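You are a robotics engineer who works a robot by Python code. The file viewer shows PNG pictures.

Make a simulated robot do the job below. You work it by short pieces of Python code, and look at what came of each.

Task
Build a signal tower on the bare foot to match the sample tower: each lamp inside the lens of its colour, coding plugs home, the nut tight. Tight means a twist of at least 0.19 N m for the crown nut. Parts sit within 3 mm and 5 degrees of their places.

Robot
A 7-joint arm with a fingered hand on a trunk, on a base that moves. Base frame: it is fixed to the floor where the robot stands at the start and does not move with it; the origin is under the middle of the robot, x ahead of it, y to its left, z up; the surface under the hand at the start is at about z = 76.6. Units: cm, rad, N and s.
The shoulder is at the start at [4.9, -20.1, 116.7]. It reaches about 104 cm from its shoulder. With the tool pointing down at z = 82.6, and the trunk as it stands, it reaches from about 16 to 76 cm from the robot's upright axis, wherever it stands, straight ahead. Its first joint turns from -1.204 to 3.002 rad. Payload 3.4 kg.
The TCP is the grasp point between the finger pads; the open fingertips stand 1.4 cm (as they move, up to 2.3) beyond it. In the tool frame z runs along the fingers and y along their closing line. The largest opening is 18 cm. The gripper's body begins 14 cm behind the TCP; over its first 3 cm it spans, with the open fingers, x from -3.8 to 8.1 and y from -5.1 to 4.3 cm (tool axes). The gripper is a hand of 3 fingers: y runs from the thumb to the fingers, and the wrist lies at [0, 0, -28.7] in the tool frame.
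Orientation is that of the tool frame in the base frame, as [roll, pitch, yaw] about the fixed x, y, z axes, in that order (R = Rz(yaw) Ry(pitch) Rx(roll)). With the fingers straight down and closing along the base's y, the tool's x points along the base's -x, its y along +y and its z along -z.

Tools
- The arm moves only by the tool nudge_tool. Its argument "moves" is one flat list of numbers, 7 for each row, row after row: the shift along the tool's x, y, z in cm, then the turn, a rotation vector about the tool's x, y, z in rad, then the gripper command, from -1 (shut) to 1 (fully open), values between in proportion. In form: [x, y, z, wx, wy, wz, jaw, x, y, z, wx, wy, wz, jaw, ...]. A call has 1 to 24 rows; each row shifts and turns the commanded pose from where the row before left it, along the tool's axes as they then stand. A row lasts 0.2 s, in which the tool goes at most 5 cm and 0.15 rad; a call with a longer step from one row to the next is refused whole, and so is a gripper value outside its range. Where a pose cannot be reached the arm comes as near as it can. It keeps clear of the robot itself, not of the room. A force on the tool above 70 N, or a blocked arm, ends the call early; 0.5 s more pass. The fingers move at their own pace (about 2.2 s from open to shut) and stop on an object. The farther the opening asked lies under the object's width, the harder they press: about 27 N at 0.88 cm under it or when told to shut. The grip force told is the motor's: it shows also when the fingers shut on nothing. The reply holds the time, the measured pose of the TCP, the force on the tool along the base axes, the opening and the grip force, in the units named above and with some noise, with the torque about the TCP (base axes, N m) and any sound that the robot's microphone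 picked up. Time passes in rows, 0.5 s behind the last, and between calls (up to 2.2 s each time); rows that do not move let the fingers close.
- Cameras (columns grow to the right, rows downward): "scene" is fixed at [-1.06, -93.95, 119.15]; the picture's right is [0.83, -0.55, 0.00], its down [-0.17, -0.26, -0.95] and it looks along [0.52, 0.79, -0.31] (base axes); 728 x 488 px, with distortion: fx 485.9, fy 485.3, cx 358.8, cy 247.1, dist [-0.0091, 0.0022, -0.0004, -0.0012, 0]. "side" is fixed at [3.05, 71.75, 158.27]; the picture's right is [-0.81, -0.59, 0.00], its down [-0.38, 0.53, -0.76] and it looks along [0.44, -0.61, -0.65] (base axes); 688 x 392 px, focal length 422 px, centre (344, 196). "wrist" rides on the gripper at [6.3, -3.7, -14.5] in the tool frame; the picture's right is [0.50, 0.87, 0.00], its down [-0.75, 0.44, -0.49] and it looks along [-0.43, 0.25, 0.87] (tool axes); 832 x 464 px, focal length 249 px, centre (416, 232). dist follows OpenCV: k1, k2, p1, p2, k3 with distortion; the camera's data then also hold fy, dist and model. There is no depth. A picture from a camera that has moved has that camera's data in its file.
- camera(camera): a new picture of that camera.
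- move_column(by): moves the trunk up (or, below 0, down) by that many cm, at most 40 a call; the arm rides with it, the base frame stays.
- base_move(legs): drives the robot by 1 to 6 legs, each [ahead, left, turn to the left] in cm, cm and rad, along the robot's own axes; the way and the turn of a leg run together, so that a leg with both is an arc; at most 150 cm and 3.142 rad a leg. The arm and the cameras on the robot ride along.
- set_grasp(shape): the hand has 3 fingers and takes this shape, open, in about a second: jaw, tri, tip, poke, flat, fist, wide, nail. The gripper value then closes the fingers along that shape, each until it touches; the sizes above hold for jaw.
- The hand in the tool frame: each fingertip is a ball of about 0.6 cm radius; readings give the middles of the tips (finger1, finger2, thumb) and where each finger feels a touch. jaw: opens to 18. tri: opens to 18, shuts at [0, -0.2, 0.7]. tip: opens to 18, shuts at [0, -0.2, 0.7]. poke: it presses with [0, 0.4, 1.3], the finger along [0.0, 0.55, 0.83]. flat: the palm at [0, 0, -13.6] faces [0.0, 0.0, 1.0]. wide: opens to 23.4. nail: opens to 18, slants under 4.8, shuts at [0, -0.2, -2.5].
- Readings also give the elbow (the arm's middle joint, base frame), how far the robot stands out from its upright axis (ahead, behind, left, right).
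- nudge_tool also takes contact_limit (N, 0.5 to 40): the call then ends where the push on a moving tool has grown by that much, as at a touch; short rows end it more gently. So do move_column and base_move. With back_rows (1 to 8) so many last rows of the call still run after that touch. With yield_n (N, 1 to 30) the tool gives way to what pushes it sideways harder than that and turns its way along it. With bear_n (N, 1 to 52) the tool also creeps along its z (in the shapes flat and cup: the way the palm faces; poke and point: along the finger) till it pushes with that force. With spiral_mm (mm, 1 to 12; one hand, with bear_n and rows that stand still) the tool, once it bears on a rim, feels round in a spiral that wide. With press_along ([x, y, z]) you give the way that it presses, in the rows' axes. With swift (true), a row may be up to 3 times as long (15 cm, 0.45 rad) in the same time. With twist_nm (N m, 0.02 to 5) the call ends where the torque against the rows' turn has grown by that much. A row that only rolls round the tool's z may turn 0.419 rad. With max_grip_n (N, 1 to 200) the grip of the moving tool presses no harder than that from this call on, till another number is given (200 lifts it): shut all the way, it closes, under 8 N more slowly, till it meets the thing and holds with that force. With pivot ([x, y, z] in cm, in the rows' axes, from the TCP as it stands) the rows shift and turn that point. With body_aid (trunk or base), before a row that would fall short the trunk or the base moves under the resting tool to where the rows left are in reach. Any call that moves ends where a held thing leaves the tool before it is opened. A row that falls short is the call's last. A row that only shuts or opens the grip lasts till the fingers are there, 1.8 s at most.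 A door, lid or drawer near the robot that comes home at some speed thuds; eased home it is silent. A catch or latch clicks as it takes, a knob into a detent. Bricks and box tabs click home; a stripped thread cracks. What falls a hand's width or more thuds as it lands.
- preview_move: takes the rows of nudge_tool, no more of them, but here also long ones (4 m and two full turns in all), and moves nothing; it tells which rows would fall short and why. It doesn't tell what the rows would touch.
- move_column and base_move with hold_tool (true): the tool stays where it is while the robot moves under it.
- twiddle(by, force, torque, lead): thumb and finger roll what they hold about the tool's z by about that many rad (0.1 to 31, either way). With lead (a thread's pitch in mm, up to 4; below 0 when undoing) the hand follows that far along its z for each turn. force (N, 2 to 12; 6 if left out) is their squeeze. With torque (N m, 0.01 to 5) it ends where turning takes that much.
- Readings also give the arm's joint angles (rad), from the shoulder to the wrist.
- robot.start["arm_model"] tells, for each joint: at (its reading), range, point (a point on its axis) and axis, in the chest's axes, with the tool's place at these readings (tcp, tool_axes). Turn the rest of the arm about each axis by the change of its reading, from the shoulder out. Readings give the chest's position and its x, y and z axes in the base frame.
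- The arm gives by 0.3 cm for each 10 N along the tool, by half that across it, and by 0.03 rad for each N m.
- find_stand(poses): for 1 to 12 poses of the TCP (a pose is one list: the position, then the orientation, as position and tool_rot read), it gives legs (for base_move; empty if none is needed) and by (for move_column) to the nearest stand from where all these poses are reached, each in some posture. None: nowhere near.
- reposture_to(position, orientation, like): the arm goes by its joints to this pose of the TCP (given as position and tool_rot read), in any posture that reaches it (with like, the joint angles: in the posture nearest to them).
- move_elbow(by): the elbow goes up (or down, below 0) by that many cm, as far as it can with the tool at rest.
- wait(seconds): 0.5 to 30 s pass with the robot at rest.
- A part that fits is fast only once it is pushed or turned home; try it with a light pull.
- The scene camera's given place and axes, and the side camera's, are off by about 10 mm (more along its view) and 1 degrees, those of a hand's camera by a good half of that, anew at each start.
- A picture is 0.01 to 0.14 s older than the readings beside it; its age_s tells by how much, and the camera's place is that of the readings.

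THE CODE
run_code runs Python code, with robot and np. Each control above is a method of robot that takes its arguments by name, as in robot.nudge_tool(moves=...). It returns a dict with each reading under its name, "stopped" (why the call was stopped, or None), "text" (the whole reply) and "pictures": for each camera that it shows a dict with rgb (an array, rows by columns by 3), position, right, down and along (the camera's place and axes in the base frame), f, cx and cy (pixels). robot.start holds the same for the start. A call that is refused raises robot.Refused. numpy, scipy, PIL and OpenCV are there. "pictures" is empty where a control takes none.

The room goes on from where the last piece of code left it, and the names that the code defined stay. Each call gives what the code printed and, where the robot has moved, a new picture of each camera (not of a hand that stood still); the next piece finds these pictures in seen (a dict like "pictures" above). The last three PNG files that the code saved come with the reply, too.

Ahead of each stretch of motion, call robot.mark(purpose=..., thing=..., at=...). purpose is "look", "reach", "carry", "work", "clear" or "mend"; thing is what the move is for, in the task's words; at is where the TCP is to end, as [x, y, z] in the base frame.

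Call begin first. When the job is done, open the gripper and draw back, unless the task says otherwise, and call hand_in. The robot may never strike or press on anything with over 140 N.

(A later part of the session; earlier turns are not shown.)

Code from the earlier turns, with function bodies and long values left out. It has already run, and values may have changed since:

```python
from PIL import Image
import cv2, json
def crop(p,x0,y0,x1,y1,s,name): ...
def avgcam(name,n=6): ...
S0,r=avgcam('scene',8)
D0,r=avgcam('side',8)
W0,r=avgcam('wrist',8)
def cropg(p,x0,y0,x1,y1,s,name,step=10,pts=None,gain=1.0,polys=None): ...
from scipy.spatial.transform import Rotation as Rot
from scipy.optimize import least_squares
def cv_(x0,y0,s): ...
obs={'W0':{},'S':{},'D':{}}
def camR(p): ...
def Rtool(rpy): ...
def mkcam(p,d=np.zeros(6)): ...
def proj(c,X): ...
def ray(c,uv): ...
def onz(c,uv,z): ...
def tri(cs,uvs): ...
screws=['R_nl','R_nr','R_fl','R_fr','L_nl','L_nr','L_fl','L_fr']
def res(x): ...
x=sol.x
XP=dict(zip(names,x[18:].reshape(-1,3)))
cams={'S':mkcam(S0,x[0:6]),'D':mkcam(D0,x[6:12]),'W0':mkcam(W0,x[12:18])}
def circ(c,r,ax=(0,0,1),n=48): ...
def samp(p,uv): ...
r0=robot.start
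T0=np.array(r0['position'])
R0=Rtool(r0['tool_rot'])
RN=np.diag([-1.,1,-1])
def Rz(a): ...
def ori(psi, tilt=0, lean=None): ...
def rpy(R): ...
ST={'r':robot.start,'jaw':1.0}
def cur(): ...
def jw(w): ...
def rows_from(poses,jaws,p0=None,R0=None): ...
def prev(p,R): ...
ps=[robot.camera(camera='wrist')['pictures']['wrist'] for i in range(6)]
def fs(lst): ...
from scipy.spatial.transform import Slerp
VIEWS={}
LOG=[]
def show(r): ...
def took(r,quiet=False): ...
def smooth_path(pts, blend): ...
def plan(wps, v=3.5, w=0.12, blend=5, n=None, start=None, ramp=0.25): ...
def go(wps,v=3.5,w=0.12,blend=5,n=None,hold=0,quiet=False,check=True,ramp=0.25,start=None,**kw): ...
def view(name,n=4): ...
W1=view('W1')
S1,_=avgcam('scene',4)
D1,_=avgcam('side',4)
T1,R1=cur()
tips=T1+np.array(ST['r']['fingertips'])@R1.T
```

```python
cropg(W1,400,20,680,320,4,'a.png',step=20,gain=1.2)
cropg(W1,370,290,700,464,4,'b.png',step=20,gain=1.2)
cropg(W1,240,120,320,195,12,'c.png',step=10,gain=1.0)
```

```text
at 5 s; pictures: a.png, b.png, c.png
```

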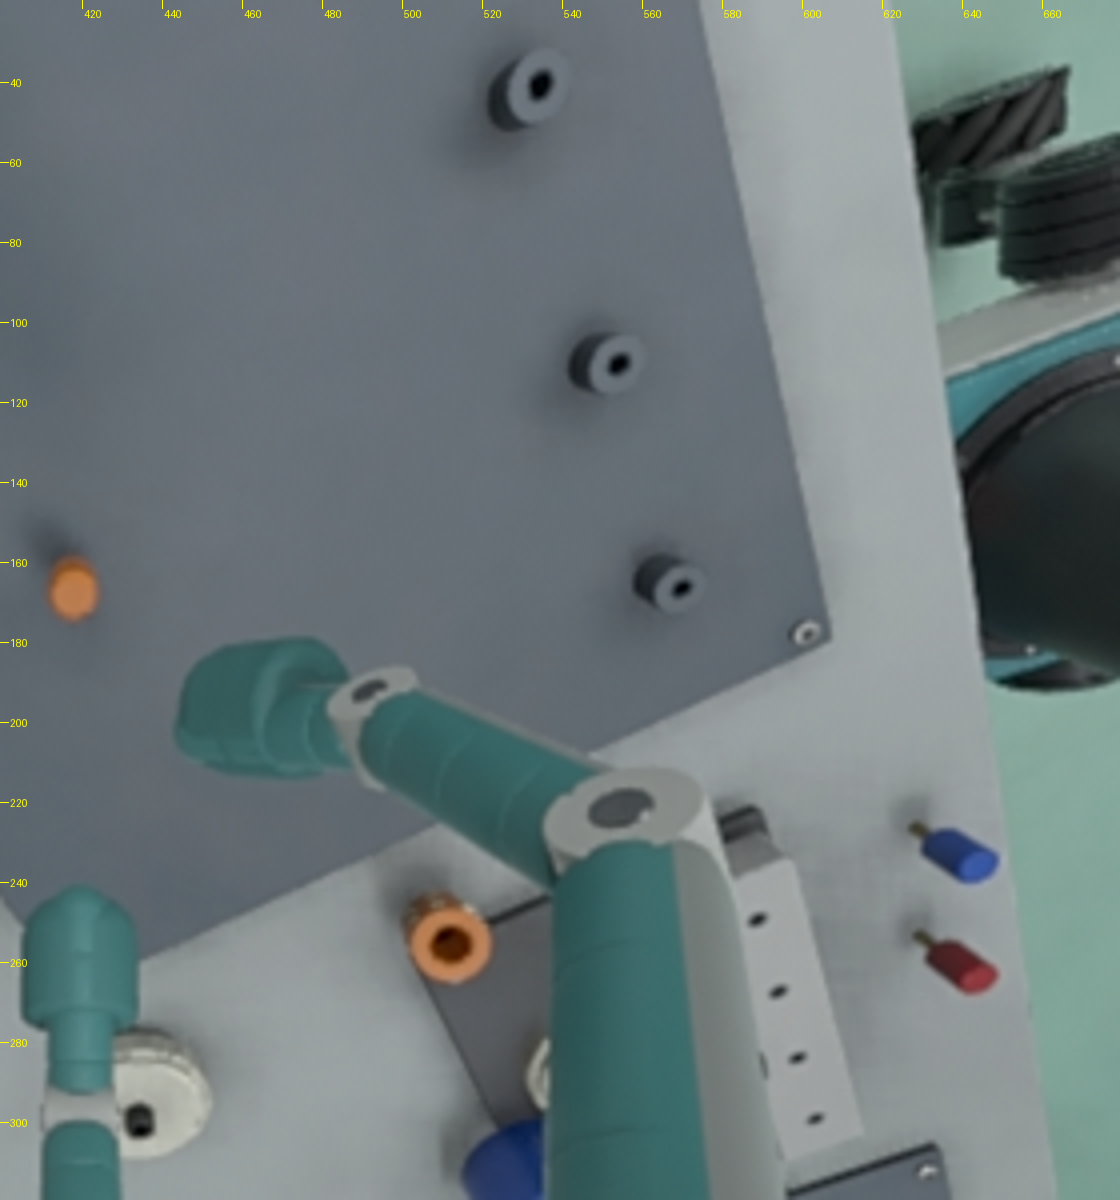

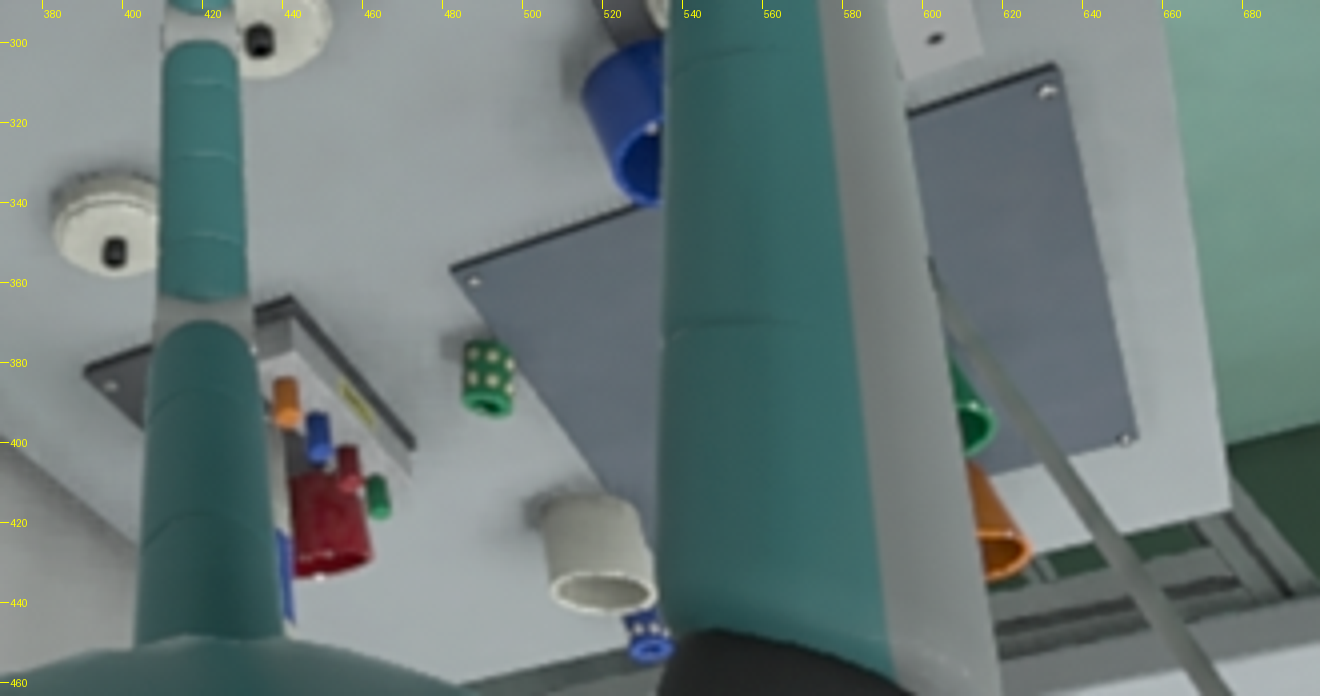

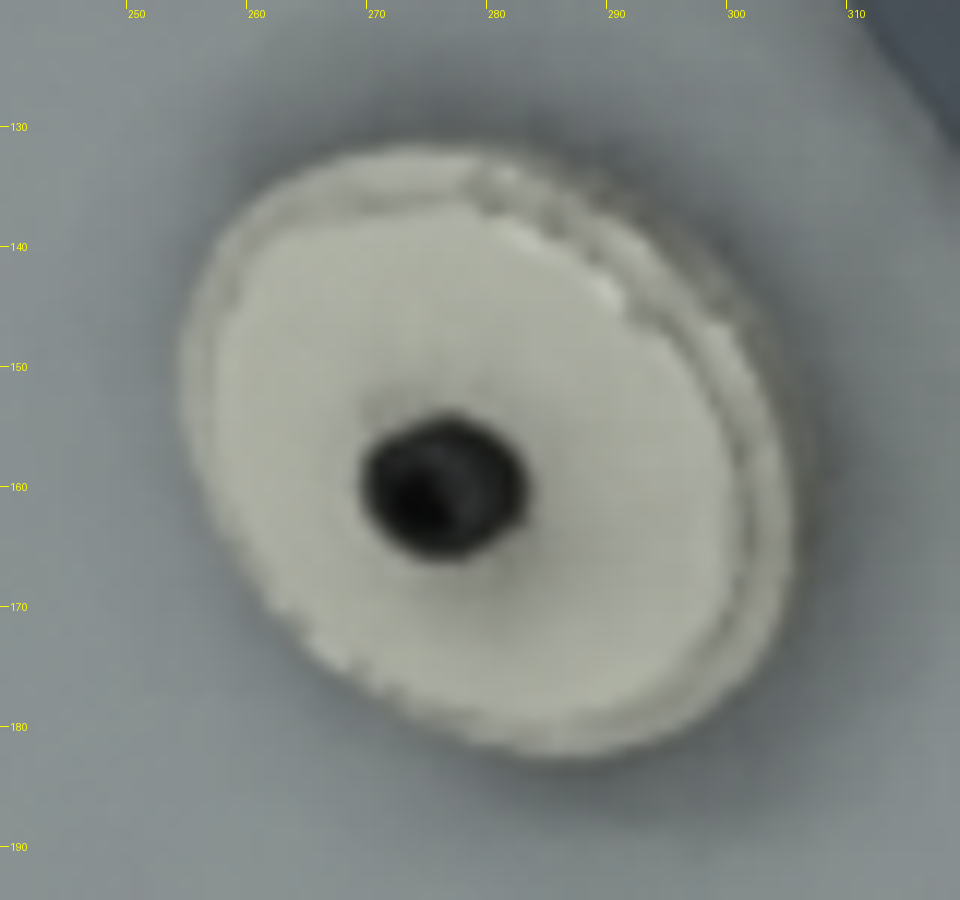

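```python
obs['W1']={}
f=cv_(140,0,3.5)
for k,v in dict(cap=(145,147),R_fr=(417,128),pO=(975,590),d3=(707,996),d1=(1032,1056),d2=(905,1241),buz=(599,1159)).items(): obs['W1'][k]=f(*v)
obs['W1']['d4']=cv_(240,120,12)(418,497)
f=cv_(400,20,4)
for k,v in dict(b3=(541,85),b2=(619,364),b1=(682,588),R_nl=(807,633),lampO=(451,944),hA=(757,919),hB=(778,992),hC=(797,1058),hD=(815,1119),L_nr=(928,1170),pB=(979,864),pR=(979,976)).items(): obs['W1'][k]=f(*v)
f=cv_(370,290,4)
for k,v in dict(L_fr=(474,281),L_nl=(1126,439),lampG=(489,404),lampB=(651,648)).items(): obs['W1'][k]=f(*v)
CAL={'S':x[0:6],'D':x[6:12],'W':x[12:18]}; VD={}
def wcam(p,d=None,e=np.zeros(6)):
    c=mkcam(p,CAL['W'] if d is None else d)
    if np.any(e):
        T=p['tcp'][0];Q=Rot.from_rotvec(e[3:]).as_matrix()
        c['C']=T+e[:3]+Q@(c['C']-T);c['R']=Q@c['R']
    return c
SIG={}
def BA(verbose=True,extra=None):
    global XP,cams
    wv=[k for k in obs if k not in('S','D')]
    cnt={}
    for k in obs:
        for n in obs[k]: cnt[n]=cnt.get(n,0)+1
    nm=sorted(n for n in cnt if cnt[n]>=2)
    c0={'S':mkcam(S0,CAL['S']),'D':mkcam(D0,CAL['D'])};c0.update({k:wcam(VIEWS[k]) for k in wv})
    Xi=[XP[n] if n in XP else tri([c0[k] for k in obs if n in obs[k]],[obs[k][n] for k in obs if n in obs[k]]) for n in nm]
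    o=18+6*len(wv); ix={n:i for i,n in enumerate(nm)}
    OB={k:(np.array([ix[n] for n in obs[k] if n in ix]),np.array([obs[k][n] for n in obs[k] if n in ix]),np.array([SIG.get(n,0.35) for n in obs[k] if n in ix])) for k in obs}
    def un(x):
        cs={'S':mkcam(S0,x[0:6]),'D':mkcam(D0,x[6:12])}
        for i,k in enumerate(wv): cs[k]=wcam(VIEWS[k],x[12:18],x[18+6*i:24+6*i])
        return cs,x[o:].reshape(-1,3)
    def res(x):
        cs,X=un(x);r=[]
        for k in obs:
            i,uv,sg=OB[k]; r.append(((proj(cs[k],X[i])-uv)/sg[:,None]).ravel())
        r+=[x[0:6]/[.8,.8,1.6,.014,.014,.014],x[6:12]/[.8,.8,1.6,.014,.014,.014],x[12:18]/[.4,.4,.7,.008,.008,.008]]
        r.append((x[18:o].reshape(-1,6)/[.03,.03,.03,.0007,.0007,.0007]).ravel())
        zs=np.array([X[ix[n]][2] for n in screws]); r.append((zs-zs.mean())/0.03)
        zs=np.array([X[ix[n]][2] for n in ['hA','hB','hC','hD']]); r.append((zs-zs.mean())/0.01)
        r.append((X[ix['rodtop']][:2]-X[ix['rodbase']][:2])/0.03)
        if extra: r.append(extra(x,cs,X,ix))
        return np.concatenate(r)
    x0=np.concatenate([CAL['S'],CAL['D'],CAL['W']]+[VD.get(k,np.zeros(6)) for k in wv]+Xi)
    sol=least_squares(res,x0,loss='soft_l1',x_scale='jac');x=sol.x
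    CAL.update(S=x[0:6],D=x[6:12],W=x[12:18])
    for i,k in enumerate(wv): VD[k]=x[18+6*i:24+6*i]
    cams,X=un(x);XP.update(dict(zip(nm,X)))
    sd=np.sqrt(np.diag(np.linalg.pinv(sol.jac.T@sol.jac)))
    print('rms',np.sqrt(np.mean(sol.fun**2)));print(x[:18].reshape(3,6));print('sdW',sd[12:18])
    for k in wv: print(k,VD[k][:3],VD[k][3:]*1000)
    for n in nm:
        e=[(k,np.round(proj(cams[k],XP[n])-obs[k][n],1).tolist()) for k in obs if n in obs[k]]
        bad=[q for q in e if max(map(abs,q[1]))>0.7]
        if verbose is True or (verbose and n in verbose) or bad: print(n,XP[n],sd[o+3*ix[n]:o+3*ix[n]+3],bad)
BA()
```

```text
rms 0.5008032435476465
[[ 0.611  0.327  2.144 -0.002 -0.01   0.008]
 [-0.294  0.141 -0.066  0.001  0.01   0.013]
 [-0.225 -0.079 -0.917  0.002 -0.005  0.001]]
sdW [0.18  0.259 0.483 0.001 0.003 0.004]
W0 [-0.002 -0.002  0.001] [ 0.103 -0.208  0.094]
W1 [ 0.001  0.002 -0.   ] [-0.23   0.084 -0.11 ]
L_fl [56.076 44.094 76.471] [0.296 0.193 0.526] []
L_fr [60.337 12.305 76.475] [0.166 0.138 0.526] []
L_nl [29.667 40.51  76.478] [0.283 0.253 0.525] []
L_nr [33.969  8.663 76.467] [0.174 0.212 0.524] []
R_fl [ 64.154 -15.174  76.461] [0.127 0.126 0.526] []
R_fr [ 68.408 -46.995  76.47 ] [0.199 0.15  0.525] []
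R_nl [ 37.713 -18.785  76.477] [0.151 0.192 0.524] [('D', [-0.9, 0.4])]
R_nr [ 42.015 -50.594  76.473] [0.238 0.214 0.525] []
b1 [ 41.864 -22.371  77.815] [0.149 0.176 0.524] []
b2 [ 42.791 -29.257  77.792] [0.163 0.175 0.524] []
b3 [ 43.728 -36.144  77.808] [0.18  0.178 0.524] []
b4 [ 44.653 -43.082  77.789] [0.204 0.184 0.525] []
buz [ 86.227 -10.371  78.532] [0.139 0.146 0.544] []
cap [ 75.661 -49.46   76.889] [0.212 0.155 0.535] []
d1 [64.203 -8.578 78.411] [0.12  0.125 0.533] []
d2 [75.088  1.379 78.425] [0.138 0.132 0.539] []
d3 [ 76.054 -17.246  78.426] [0.128 0.128 0.541] []
d4 [ 73.578 -36.363  78.485] [0.167 0.13  0.537] []
hA [40.972 -9.806 78.544] [0.14  0.178 0.522] []
hB [40.489 -6.225 78.544] [0.141 0.18  0.522] []
hC [40.007 -2.68  78.544] [0.145 0.183 0.522] []
hD [39.516  0.876 78.544] [0.151 0.186 0.522] []
lampB [59.048 51.534 78.542] [0.319 0.201 0.537] []
lampG [61.883 18.964 78.761] [0.186 0.146 0.533] []
lampO [ 50.994 -12.956  78.749] [0.127 0.148 0.528] []
lampR [51.623 47.99  78.466] [0.314 0.205 0.542] []
nut [ 41.455 -59.519  77.14 ] [0.274 0.227 0.532] []
pB [34.122 -9.453 78.756] [0.151 0.208 0.522] []
pG [42.742 -4.553 79.547] [0.145 0.179 0.526] []
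pO [ 58.466 -29.511  79.45 ] [0.145 0.132 0.53 ] []
pR [33.958 -4.35  78.729] [0.153 0.208 0.524] []
rodbase [46.369 -3.594 77.785] [0.136 0.16  0.529] []
rodtop [ 46.368  -3.59  104.135] [0.135 0.159 0.533] [('D', [-0.1, -0.9])]
s1 [ 44.464 -10.722  76.716] [0.147 0.177 0.527] []
s2 [42.638  2.663 76.717] [0.159 0.182 0.535] []
s3 [50.785 -9.85  76.571] [0.147 0.156 0.545] []
snut [ 76.363  19.508 104.93 ] [0.201 0.149 0.538] []
at 5 s; pictures: none, as the robot has not moved
```

```python
def ballsil(c,P,r=0.6):
    return proj(c,circ(P,r,P-c['C'],40))
def tipsW(q): return q['tcp'][0]+q['tips']@q['tcp'][1].T
W0['tips']=np.array(r0['fingertips'])
cropg(W1,345,170,495,285,8,'a.png',polys=[ballsil(cams['W1'],P) for P in tipsW(W1)],gain=1.3)
ims=[cropg(W0,*b,8,None,polys=[ballsil(cams['W0'],P) for P in tipsW(W0)],gain=1.3) for b in [(245,120,310,185),(385,290,450,355),(530,120,595,185)]]
Image.fromarray(np.hstack([np.array(i) for i in ims])).save('b.png')
ims=[cropg(S1,405,215,475,255,14,None,polys=[ballsil(cams['S'],P) for P in tipsW(W1)],gain=1.3),cropg(D1,355,95,425,135,14,None,polys=[ballsil(cams['D'],P) for P in tipsW(W1)],gain=1.3)]
Image.fromarray(np.vstack([np.array(i) for i in ims])).save('c.png')
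```

```text
at 5 s; pictures: a.png, b.png, c.png
```

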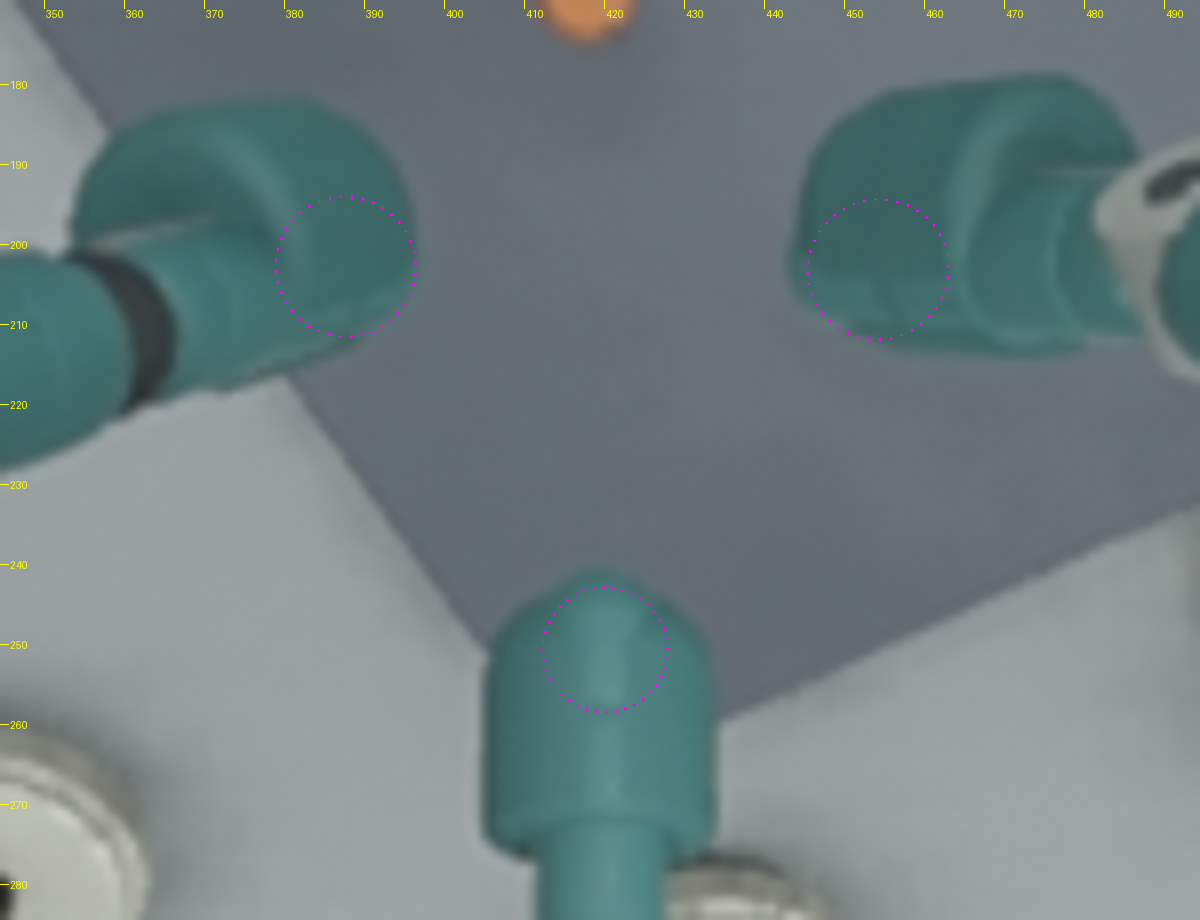

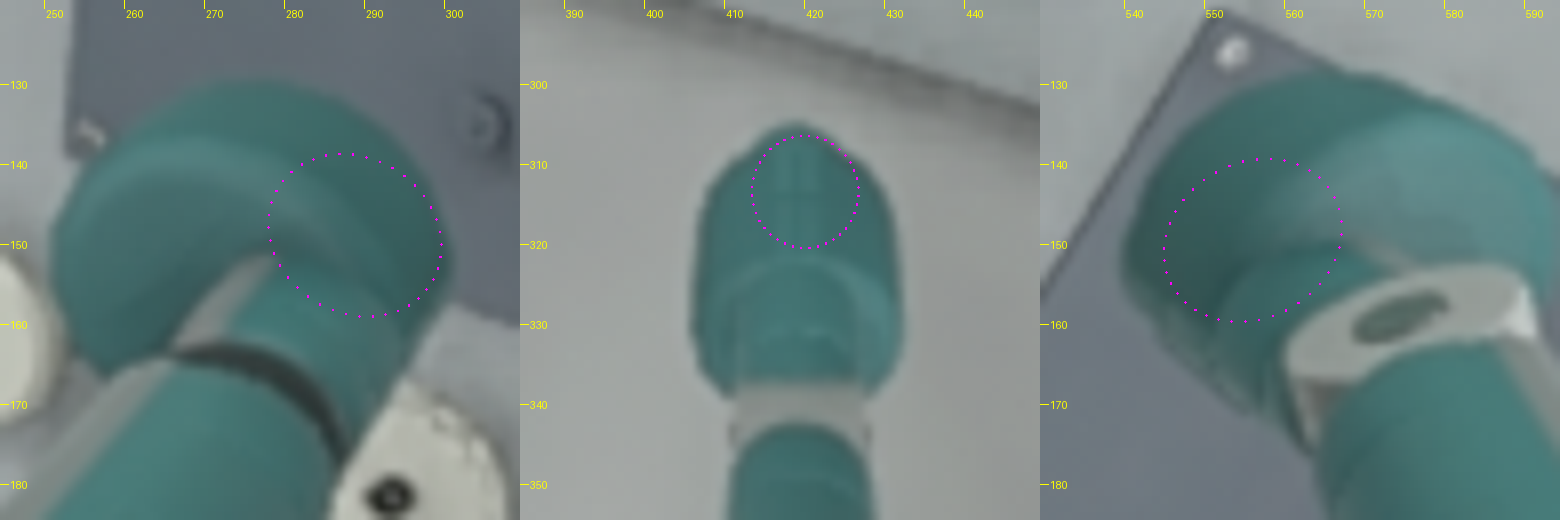

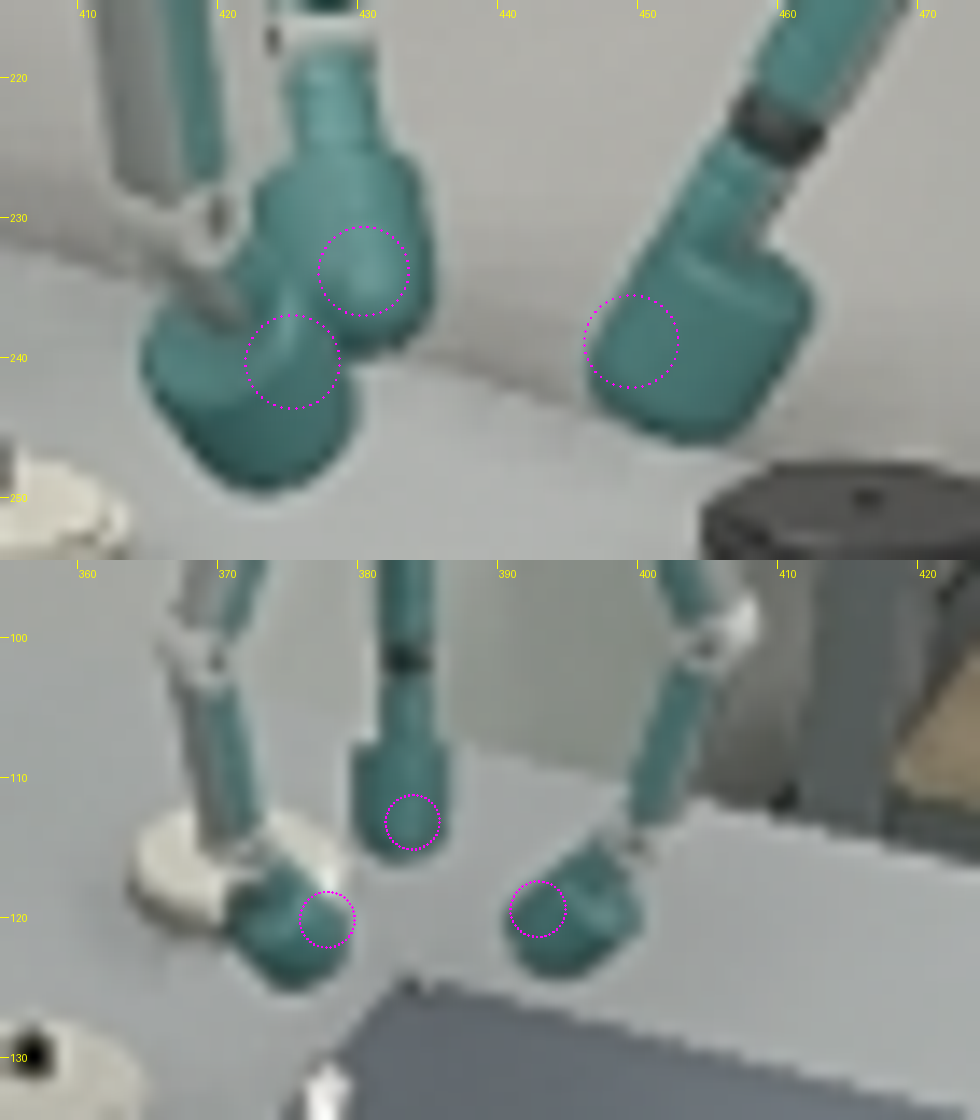

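```python
def toolcam(d=None):
    # wrist camera in the tool frame
    T,R=W0['tcp'];c=mkcam(W0,CAL['W'] if d is None else d);c=dict(c);c['C']=R.T@(c['C']-T);c['R']=R.T@c['R'];return c
def extra1(x,cs,X,ix):
    c=toolcam(x[12:18]);r=[]
    r.append((np.mean([X[ix[n]][2] for n in screws])-76.7)/0.1)
    for tp,uth,uf1,uf2,vf2 in [(W0['tips'],300.8,539.5,418.9,304.7),(W1['tips'],396.7,443.0,419.4,240.6)]:
        a=ballsil(c,tp[2],0.68)[:,0].max();b=ballsil(c,tp[0],0.68)[:,0].min();s=ballsil(c,tp[1],0.68)
        r+=[((a+b)/2-(uth+uf1)/2)/0.7,((b-a)-(uf1-uth))/2.0,(proj(c,tp[1])[0]-uf2)/0.6,(s[:,1].min()-vf2)/1.0]
    return np.array(r)
BA(verbose=['pO','hA','hB','hC','hD','rodtop','pG','pB','pR','R_nl'],extra=extra1)
print(toolcam()['C'])
robot.mark(purpose='reach',thing='orange coding plug',at=[*XP['pO'][:2],79.6])
r=go([([*XP['pO'][:2],XP['pO'][2]+2.6],ori(38),jw(2.6))],v=3)
W2=view('W2')
c=wcam(W2)
cropg(W2,370,165,470,265,10,'a.png',polys=[ballsil(c,P,0.68) for P in tipsW(W2)]+[proj(c,circ(XP['pO'],0.66))],gain=1.2)
```

```text
rms 0.5124012149897285
[[ 0.222  0.185  1.908 -0.002 -0.008  0.008]
 [-0.399  0.096 -0.294  0.002  0.011  0.016]
 [-0.039 -0.072 -1.166  0.002 -0.007  0.002]]
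sdW [0.05  0.075 0.104 0.001 0.002 0.003]
W0 [-0.    -0.019  0.005] [-0.086 -0.216  0.06 ]
W1 [-0.001  0.018 -0.   ] [-0.066  0.214 -0.096]
R_nl [ 37.55  -18.746  76.653] [0.086 0.11  0.089] [('D', [-0.9, 0.4])]
hA [40.833 -9.766 78.718] [0.092 0.105 0.088] []
hB [40.36  -6.182 78.718] [0.098 0.106 0.088] []
hC [39.887 -2.633 78.718] [0.106 0.11  0.088] []
hD [39.405  0.926 78.718] [0.114 0.114 0.088] []
pB [33.98  -9.395 78.928] [0.101 0.125 0.1  ] []
pG [42.619 -4.512 79.725] [0.107 0.113 0.112] []
pO [ 58.293 -29.536  79.632] [0.064 0.084 0.11 ] []
pR [33.829 -4.286 78.901] [0.11  0.124 0.104] []
rodtop [ 46.24   -3.552 104.35 ] [0.094 0.093 0.115] [('D', [-0.2, -1.0])]
[  6.833  -4.124 -15.504]
clock: 6.4 | position: [58.23, -29.61, 82.3] | tool_rot: [3.141, 0.004, -2.476] | contact_force: [-1.0, -0.4, 0.0] | torque: [0.0, 0.02, 0.01] | grip_width: 2.53 | grip_force: 0.1 | fingertips: [[1.69, 0.9, 0.7], [-1.64, 0.91, 0.71], [-0.01, -2.01, 0.75]] | joint angles: [1.763, 0.955, -1.861, 1.501, -1.503, 1.363, 1.436] | elbow: [29.4, -49.73, 118.04] | joints allow a turn about the tool's z of: [1.571, -4.363] | STOP: None
rows 5 err [-0.063 -0.074  0.068] rot err deg [ 0.168 -0.159  0.136]
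at 6 s; pictures: scene, wrist, side, a.png
```

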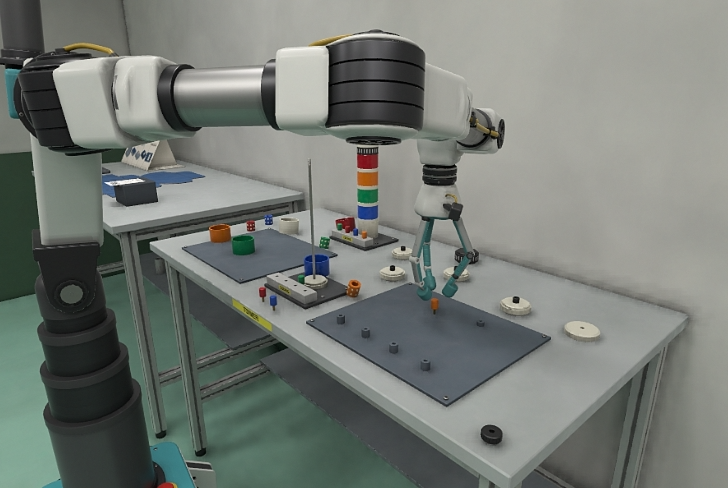

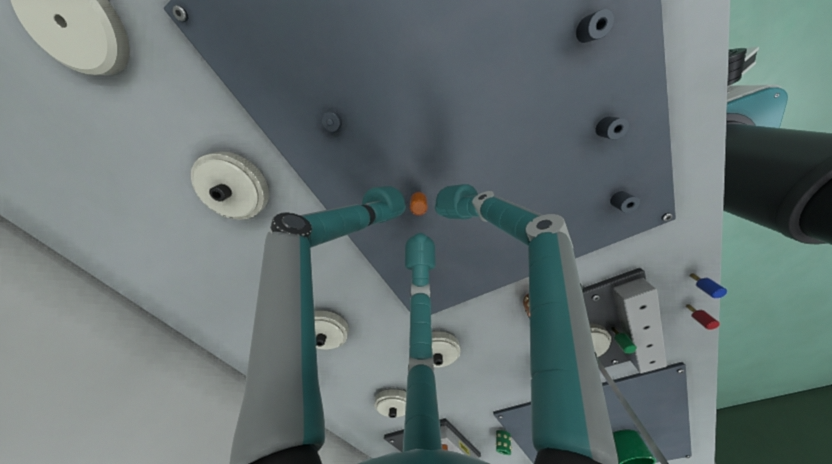

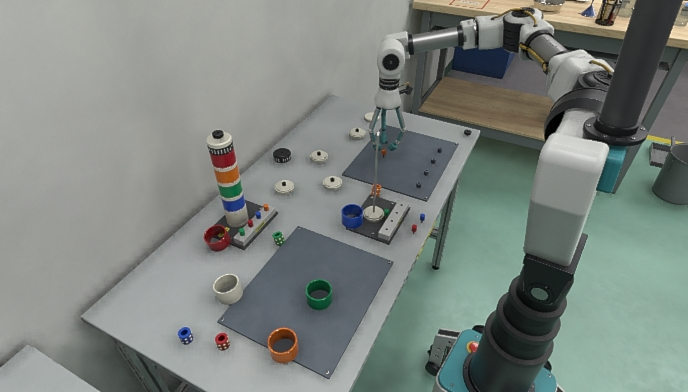

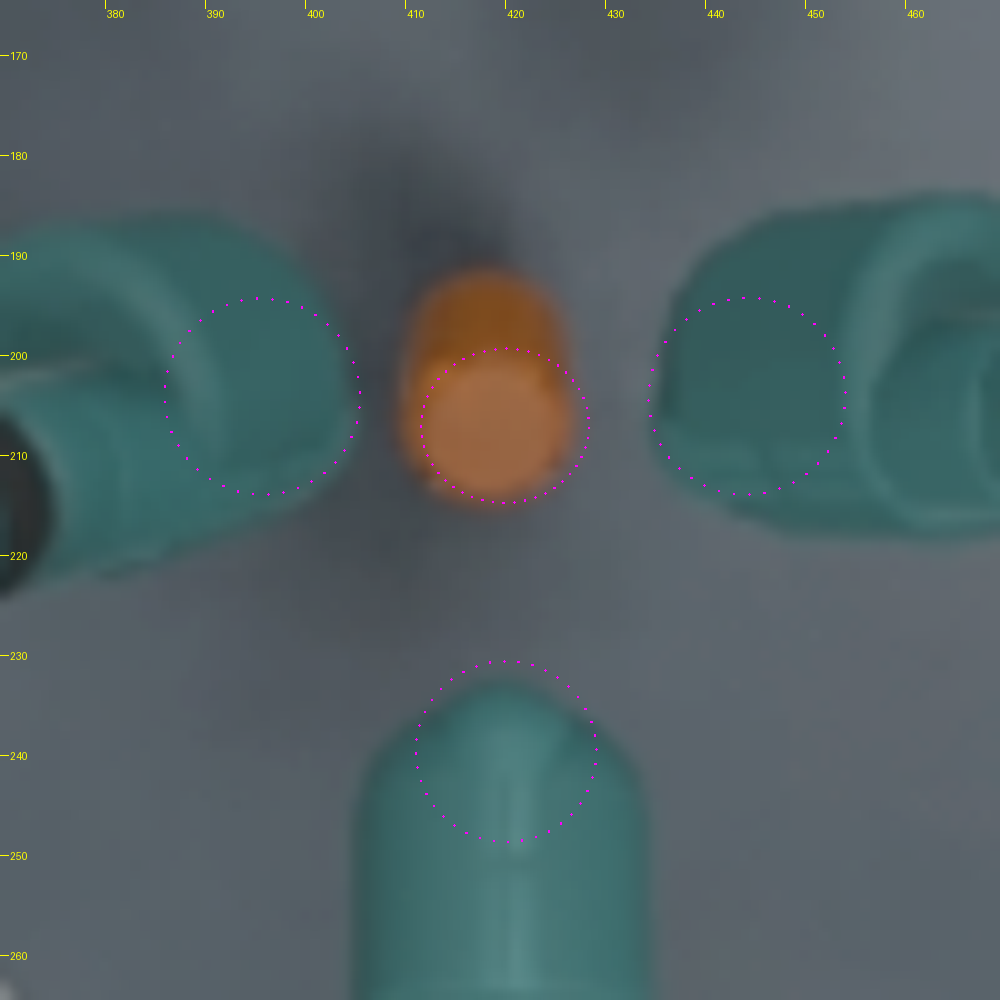

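```python
def blob(p,uv,rad,sign=-1,it=4):
    a=p.get('f32',p['rgb']).astype(float).mean(2)*sign;uv=np.array(uv,float)
    H,W=a.shape
    for _ in range(it):
        x0,x1,y0,y1=int(max(0,uv[0]-rad-1)),int(min(W,uv[0]+rad+2)),int(max(0,uv[1]-rad-1)),int(min(H,uv[1]+rad+2))
        yy,xx=np.mgrid[y0:y1,x0:x1];s=a[y0:y1,x0:x1];rr=np.hypot(xx-uv[0],yy-uv[1]);m=rr<=rad
        bg=np.median(s[(rr>rad-1.2)&m]);pk=s[m].max();w=np.clip((s-bg)/(pk-bg+1e-6)-0.25,0,0.6)*m
        uv=np.array([(w*xx).sum(),(w*yy).sum()])/(w.sum()+1e-9)
    return tuple(uv)
def addobs(k,lst,rad_cm=0.5,sign=-1):
    q=VIEWS[k];c=wcam(q);obs.setdefault(k,{})
    for n in lst:
        uv=proj(c,XP[n]);dep=(XP[n]-c['C'])@c['R'][:,2]
        b=blob(q,uv,max(3,rad_cm*249/dep),sign);obs[k][n]=b;print(n,np.round(uv,1),np.round(np.array(b)-uv,2),end='; ')
    print()
addobs('W2',['b1','b2','b3','hA','hB','hC','hD','cap'])
addobs('W1',['b1','b2','b3','hA','hB','hC','hD','cap'])
obs['W2']['pO']=cv_(370,165,10)(487,430)
c=wcam(W2)
cropg(W2,560,170,740,420,5,'a.png',pts=[proj(c,XP[n]) for n in XP],gain=1.2)
cropg(W2,160,0,360,240,5,'b.png',pts=[proj(c,XP[n]) for n in XP],gain=1.2)
```

```text
b1 [633.1 204.3] [-3.08  0.12]; b2 [621.3 127.6] [-3.57  0.9 ]; b3 [605.2  20.9] [-4.39  2.58]; hA [644.6 307.3] [-2.05 -0.44]; hB [648.  327.8] [-1.88 -0.57]; hC [650.9 345.9] [-1.74 -0.52]; hD [653.7 362.2] [-1.64 -0.44]; cap [55.2 16.6] [4.74 3.63]; 
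b1 [569.9 166.7] [ 0.03 -0.07]; b2 [554.2 110.7] [ 0.01 -0.05]; b3 [534.7  40.9] [-0.11 -0.01]; hA [588.8 249.5] [0.09 0.01]; hB [594.  267.6] [ 0.12 -0.08]; hC [598.8 284. ] [0.12 0.01]; hD [603.3 299.2] [0.1  0.01]; cap [181.1  41.7] [-0.01  0.31];
at 6 s; pictures: a.png, b.png
```

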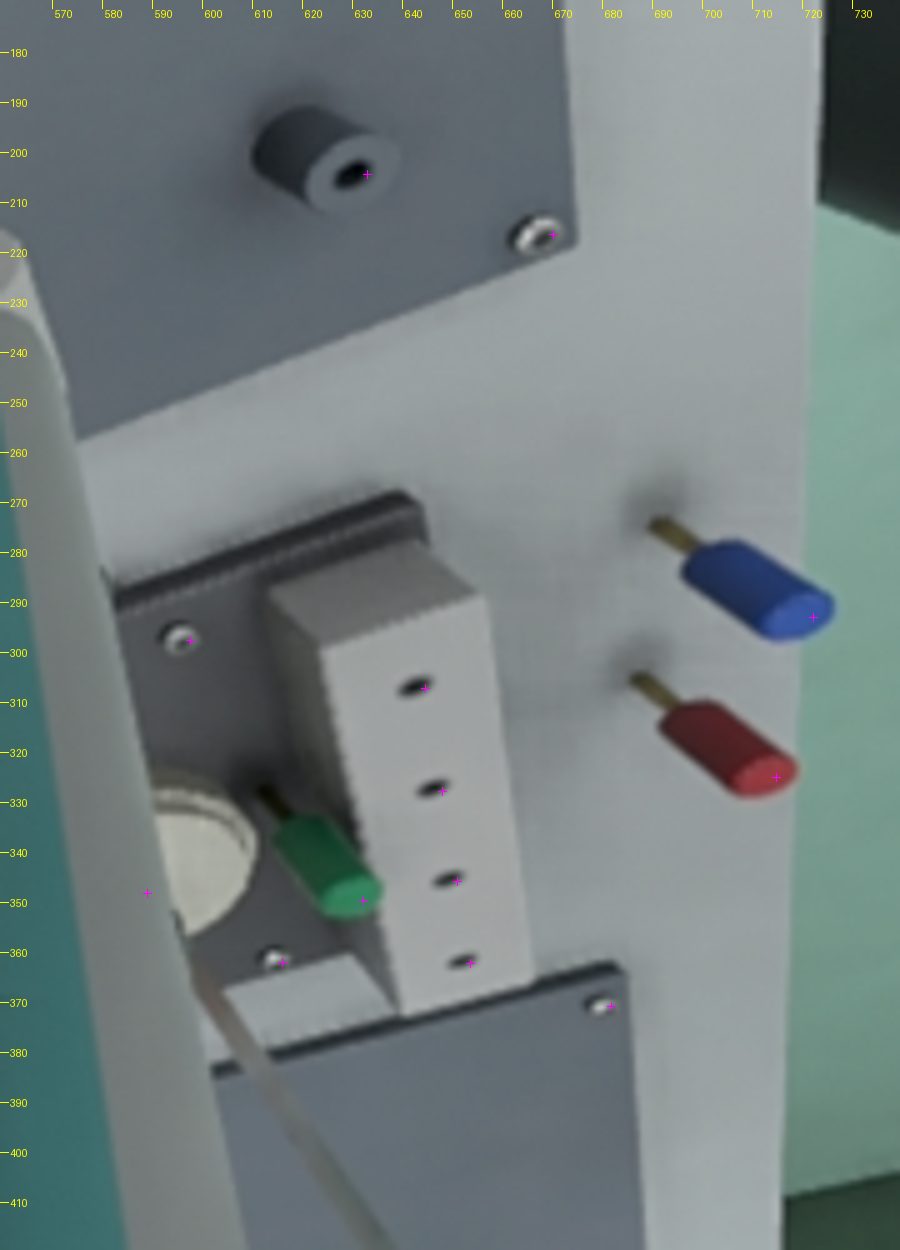

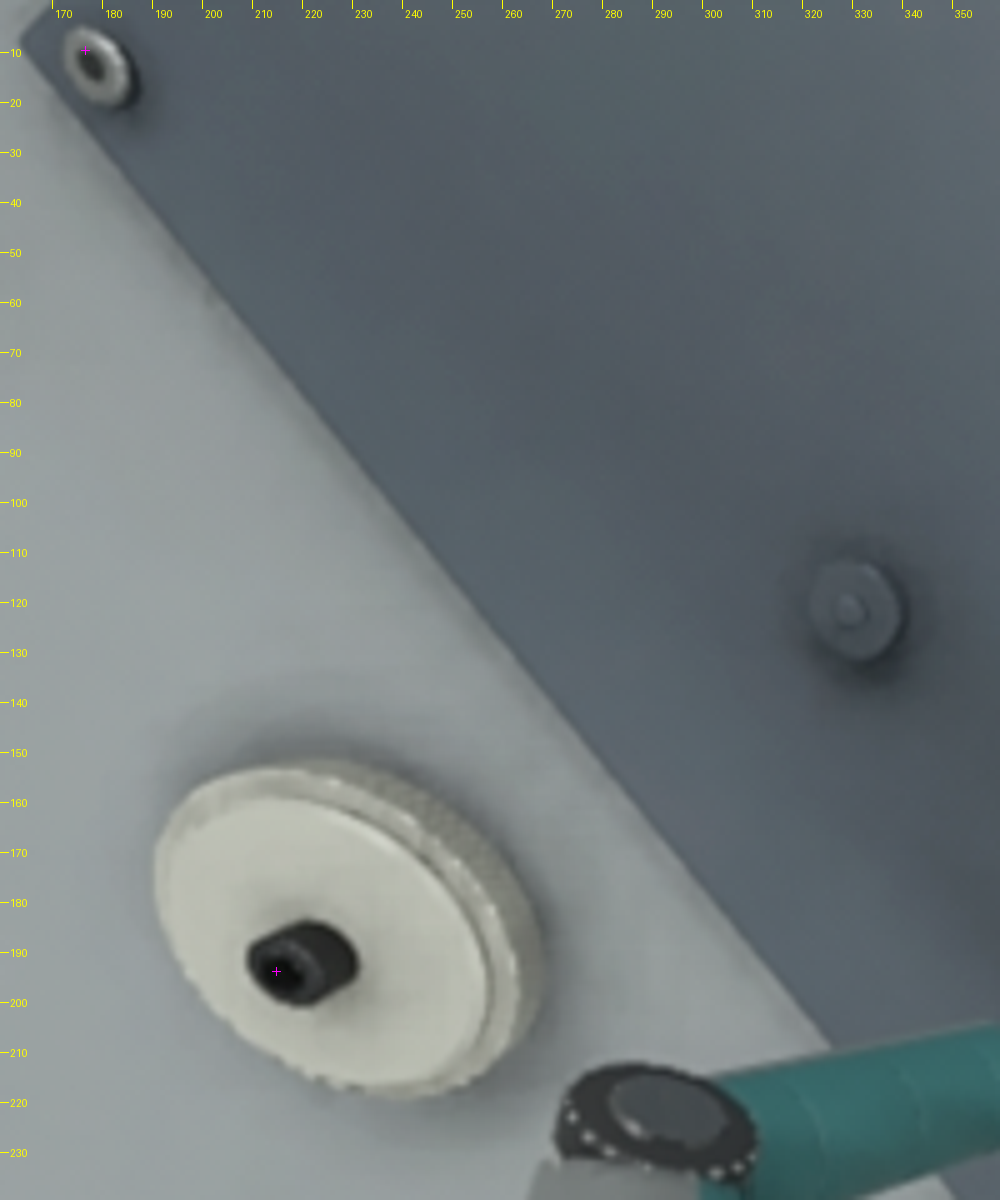

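```python
pa=r['pictures']['wrist'];print(pa['position'],pa['along'],pa['age_s'],W2['position'],W2['along'],W2['age_s'],seen['wrist']['position'],seen['wrist']['along'])
W2b,_=avgcam('wrist',3);print(W2b['position'],W2b['along'])
for n in ['b1','b2','b3','cap','hA']:
    print(n,np.round(blob(pa,obs['W2'][n],6),2),np.round(blob(W2,obs['W2'][n],6),2),np.round(blob(W2b,obs['W2'][n],6),2))
print(W1['position'],W1['tcp'][0]+W1['tcp'][1]@np.array([6.3,-3.7,-14.5]))
print(W2['position'],W2['tcp'][0]+W2['tcp'][1]@np.array([6.3,-3.7,-14.5]))
print(W0['position'],W0['tcp'][0]+W0['tcp'][1]@np.array([6.3,-3.7,-14.5]))
for l in LOG: print(l['chest position'],l['chest axes'][0],l['robot x, y, heading'])
```

```text
Traceback (most recent call last):
  File "code18", line 2, in <module>
    pa=r['pictures']['wrist'];print(pa['position'],pa['along'],pa['age_s'],W2['position'],W2['along'],W2['age_s'],seen['wrist']['position'],seen['wrist']['along'])
       ~~~~~~~~~~~~~^^^^^^^^^
KeyError: 'wrist'
at 6 s; pictures: none, as the robot has not moved
```

```python
print(r['pictures'].keys(), seen.keys())
pa=seen['wrist'];print(pa['position'],pa['along'],pa['age_s'],W2['position'],W2['along'],W2['age_s'])
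W2b,_=avgcam('wrist',3);print(W2b['position'],W2b['along'])
for n in ['b1','b2','b3','cap','hA']:
    print(n,np.round(blob(pa,obs['W2'][n],6),2),np.round(blob(W2,obs['W2'][n],6),2),np.round(blob(W2b,obs['W2'][n],6),2))
print(W1['position'],W1['tcp'][0]+W1['tcp'][1]@np.array([6.3,-3.7,-14.5]))
print(W2['position'],W2['tcp'][0]+W2['tcp'][1]@np.array([6.3,-3.7,-14.5]))
print(W0['position'],W0['tcp'][0]+W0['tcp'][1]@np.array([6.3,-3.7,-14.5]))
for l in LOG: print(l['chest position'],l['chest axes'][0],l['robot x, y, heading'])
for q in (W0,W1,W2): print(q['tcp'][1].T@camR(q))
```

```text
dict_keys([]) dict_keys(['scene', 'wrist', 'side'])
[ 55.71 -36.44  96.62] [ 0.185  0.46  -0.868] 0.016 [ 55.71 -36.44  96.62] [ 0.185  0.46  -0.868] 0.016
[ 55.71 -36.44  96.62] [ 0.185  0.46  -0.868]
b1 [629.93 204.44] [629.99 204.47] [629.98 204.47]
b2 [617.73 128.44] [617.74 128.47] [617.73 128.47]
b3 [600.68  23.62] [600.69  23.61] [600.69  23.61]
cap [59.73 19.89] [59.71 19.92] [59.71 19.93]
hA [642.6  306.81] [642.6  306.84] [642.6  306.84]
[ 55.73 -35.97 106.73] [ 55.883 -35.758 106.74 ]
[ 55.71 -36.44  96.62] [ 55.519 -36.453  96.772]
[ 43.56 -19.96 134.2 ] [ 43.561 -19.887 134.177]
[3.27, -0.49, 116.82] [0.9951, 0.0004, -0.0992] [-0.12, 0.26, 0.002]
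[3.16, -0.48, 117.29] [0.9954, 0.0005, -0.0958] [-0.12, 0.26, 0.002]
[3.16, -0.57, 117.11] [0.9952, 0.0005, -0.0975] [-0.12, 0.26, 0.002]
[[ 0.499 -0.755 -0.426]
 [ 0.866  0.435  0.245]
 [ 0.    -0.491  0.871]]
[[ 0.5   -0.753 -0.428]
 [ 0.866  0.436  0.245]
 [ 0.001 -0.493  0.87 ]]
[[ 0.501 -0.753 -0.426]
 [ 0.865  0.436  0.247]
 [-0.    -0.493  0.87 ]]
at 6 s; pictures: none, as the robot has not moved
```

```python
MR=Rot.from_matrix(np.array([q['tcp'][1].T@camR(q) for q in (W0,W1,W2)])).mean().as_matrix();MC=np.array([6.3,-3.7,-14.5])
def toolcam(d=None):
    d=CAL['W'] if d is None else d
    return dict(C=MC+MR@d[:3],R=MR@Rot.from_rotvec(d[3:6]).as_matrix(),f=249.,fy=249.,cx=415.5,cy=231.5,dist=None)
def wcam(p,d=None,e=np.zeros(6)):
    c=toolcam(d);T,R=p['tcp'];R=Rot.from_rotvec(e[3:]).as_matrix()@R
    c['C']=T+e[:3]+R@c['C'];c['R']=R@c['R'];return c
f=cv_(560,170,5)
for k,v in dict(R_nl=(543,238),pB=(797,616),pR=(762,775),pG=(350,897),s1=(182,639),s2=(274,960),L_nr=(601,1006)).items(): obs['W2'][k]=f(*v)
f=cv_(160,0,5)
for k,v in dict(R_fr=(92,66),d4=(281,973)).items(): obs['W2'][k]=f(*v)
for n in screws+['s1','s2','s3']: SIG[n]=0.7
for n in ['b1','b2','b3','b4','hA','hB','hC','hD','cap']: SIG[n]=0.2
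SIG['rodtop']=0.6
FOBS=[(W0['tips'],300.8,539.5,418.9,304.7),(W1['tips'],396.7,443.0,419.4,240.6),(W2['tips'],405.3,434.3,419.6,232.0)]
def extra1(x,cs,X,ix):
    c=toolcam(x[12:18]);r=[]
    r.append((np.mean([X[ix[n]][2] for n in screws])-76.75)/0.15)
    for tp,uth,uf1,uf2,vf2 in FOBS:
        a=ballsil(c,tp[2],0.66)[:,0].max();b=ballsil(c,tp[0],0.66)[:,0].min();s=ballsil(c,tp[1],0.66)
        r+=[((a+b)/2-(uth+uf1)/2)/0.7,((b-a)-(uf1-uth))/2.0,(proj(c,tp[1])[0]-uf2)/0.6,(s[:,1].min()-vf2)/1.0]
    return np.array(r)
BA(verbose=['pO','hA','hB','hC','hD','rodtop','pG','pB','pR','R_nl'],extra=extra1)
print(toolcam()['C'])
c=wcam(W2);print(onz(c,obs['W2']['pO'],XP['pO'][2]),cur()[0])
```

```text
rms 0.5471455126874796
[[ 0.58   0.007  1.839 -0.004 -0.011  0.009]
 [-0.209  0.126 -0.427  0.002  0.01   0.013]
 [-0.165 -0.112 -1.248  0.003 -0.005  0.   ]]
sdW [0.05  0.061 0.107 0.001 0.002 0.003]
W0 [ 0.008 -0.005  0.009] [ 0.11  -0.209 -0.632]
W1 [-0.097 -0.041 -0.02 ] [-0.007  0.36  -0.024]
W2 [0.028 0.122 0.012] [-0.24  -0.269  0.786]
R_nl [ 37.505 -18.737  76.684] [0.091 0.114 0.101] [('D', [-0.9, 0.5])]
hA [40.788 -9.77  78.757] [0.081 0.089 0.093] []
hB [40.301 -6.202 78.757] [0.088 0.092 0.093] []
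hC [39.816 -2.646 78.758] [0.097 0.095 0.093] []
hD [39.326  0.919 78.758] [0.105 0.098 0.093] []
pB [33.944 -9.404 78.943] [0.091 0.114 0.1  ] []
pG [42.6   -4.489 79.711] [0.096 0.105 0.101] []
pO [ 58.362 -29.503  79.626] [0.063 0.083 0.114] []
pR [33.775 -4.301 78.907] [0.1   0.114 0.1  ] []
rodtop [ 46.194  -3.553 104.357] [0.096 0.097 0.153] [('D', [-0.0, -1.0])]
[  6.834  -4.199 -15.531]
[ 58.345 -29.627  79.626] [ 58.23 -29.61  82.3 ]
at 6 s; pictures: none, as the robot has not moved
```

```python
t=robot.preview_move(moves=[0,0,0,0,0,0,ST['jaw']]);print(t)
print(tipsW(W2))
import re
def prevtips(row):
    t=robot.preview_move(moves=list(row)+[ST['jaw']])['text']
    return np.array(json.loads(t.split('(base frame): ')[1].split('\n')[0]))
T,R=cur();acc=[]
for k in range(10):
    d=np.ones(3)*(k-4.5)*0.01
    acc.append(prevtips(list(R.T@d)+[0,0,0])-d)
print(np.mean(acc,0),np.mean(acc,(0,1)),tipsW(W2).mean(0))
```

```text
{'stopped': None, 'text': 'every row is in reach\nfingertips at the last pose, as now bent (base frame): [[56.4, -30.0, 81.5], [59.0, -28.0, 81.5], [59.5, -31.2, 81.4]]', 'every row is in reach': '', 'fingertips at the last pose, as now bent (base frame)': [[56.4, -30.0, 81.5], [59.0, -28.0, 81.5], [59.5, -31.2, 81.4]], 'pictures': {}}
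[[ 56.347 -29.944  81.594]
 [ 58.96  -27.879  81.597]
 [ 59.481 -31.183  81.549]]
[[ 56.39 -30.    81.49]
 [ 58.97 -27.96  81.5 ]
 [ 59.51 -31.22  81.4 ]] [ 58.29  -29.727  81.463] [ 58.263 -29.669  81.58 ]
at 6 s; pictures: scene, wrist, side
```

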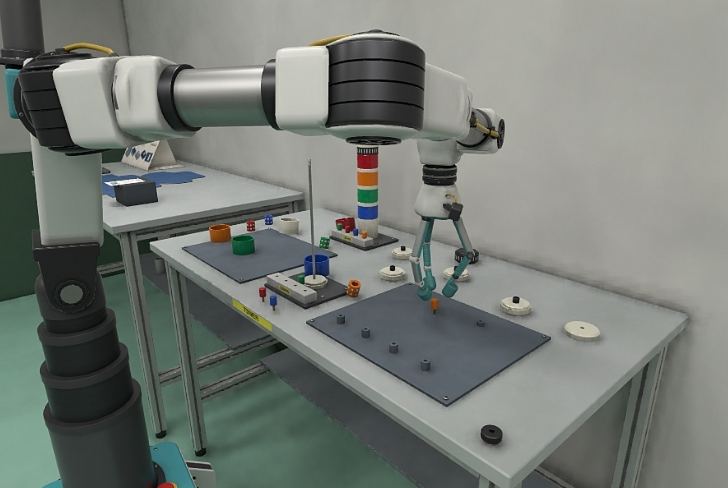

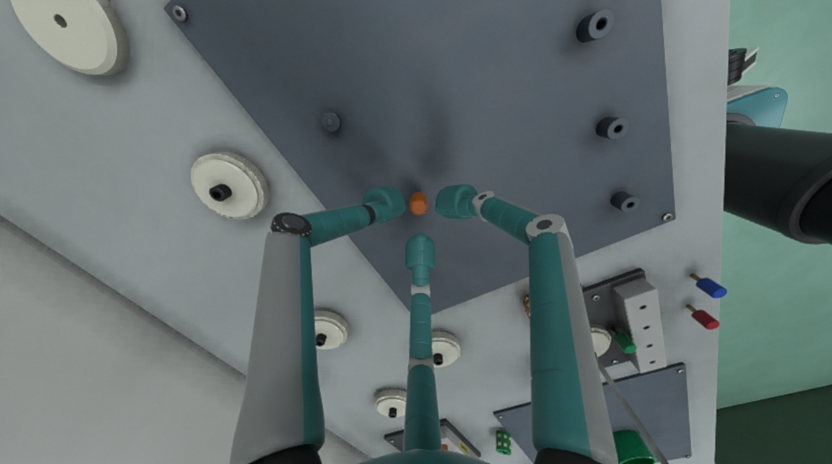

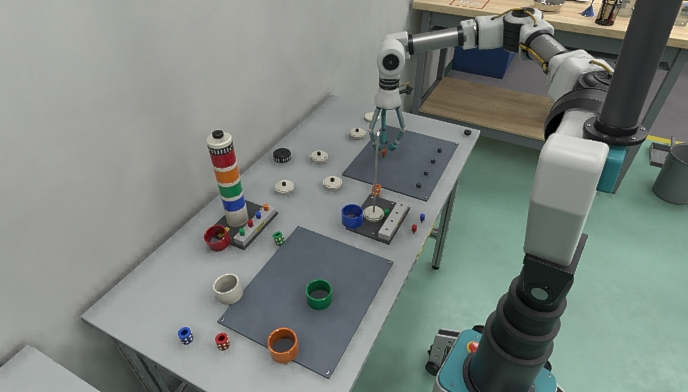

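```python
import time
def sync(n=14,verbose=True):
    rng=np.random.default_rng(1);T,R=meas();rows=[];ob=[]
    for k in range(n):
        d=rng.uniform(-9,9,3);w=rng.uniform(-1,1,3)*[0.4,0.4,0.9]
        rows.append((d,w));ob.append(prevtips(list(map(float,np.r_[d,w]))))
    t0=np.array(ST['r']['fingertips'])
    def res(x):
        Rr=Rot.from_rotvec(x[3:6]).as_matrix()@R;t=x[6:].reshape(3,3)
        return np.concatenate([((T+x[:3]+Rr@d+t@(Rr@Rot.from_rotvec(w).as_matrix()).T-o)/0.03).ravel() for (d,w),o in zip(rows,ob)]+[((t-t0)/0.04).ravel()])
    s=least_squares(res,np.r_[np.zeros(6),t0.ravel()]);x=s.x
    if verbose: print('sync: cmd-meas',x[:3],np.degrees(x[3:6]),'rms',np.sqrt(np.mean(s.fun**2)).round(2),'tips',x[6:].reshape(3,3).round(2).tolist())
    ST['cmd']=(T+x[:3],Rot.from_rotvec(x[3:6]).as_matrix()@R);return ST['cmd']
def meas():
    r=ST['r'];return np.array(r['position'],float),Rtool(r['tool_rot'])
t=time.time();print(sync());print(time.time()-t)
```

```text
sync: cmd-meas [ 0.037 -0.047 -0.105] [-0.187 -0.071  0.083] rms 0.9 tips [[1.69, 0.9, 0.69], [-1.61, 0.9, 0.69], [0.0, -1.99, 0.81]]
(array([ 58.267, -29.657,  82.195]), array([[-0.786, -0.619,  0.004],
       [-0.619,  0.786, -0.   ],
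       [-0.003, -0.003, -1.   ]]))
1.1209194660186768
at 6 s; pictures: scene, wrist, side
```

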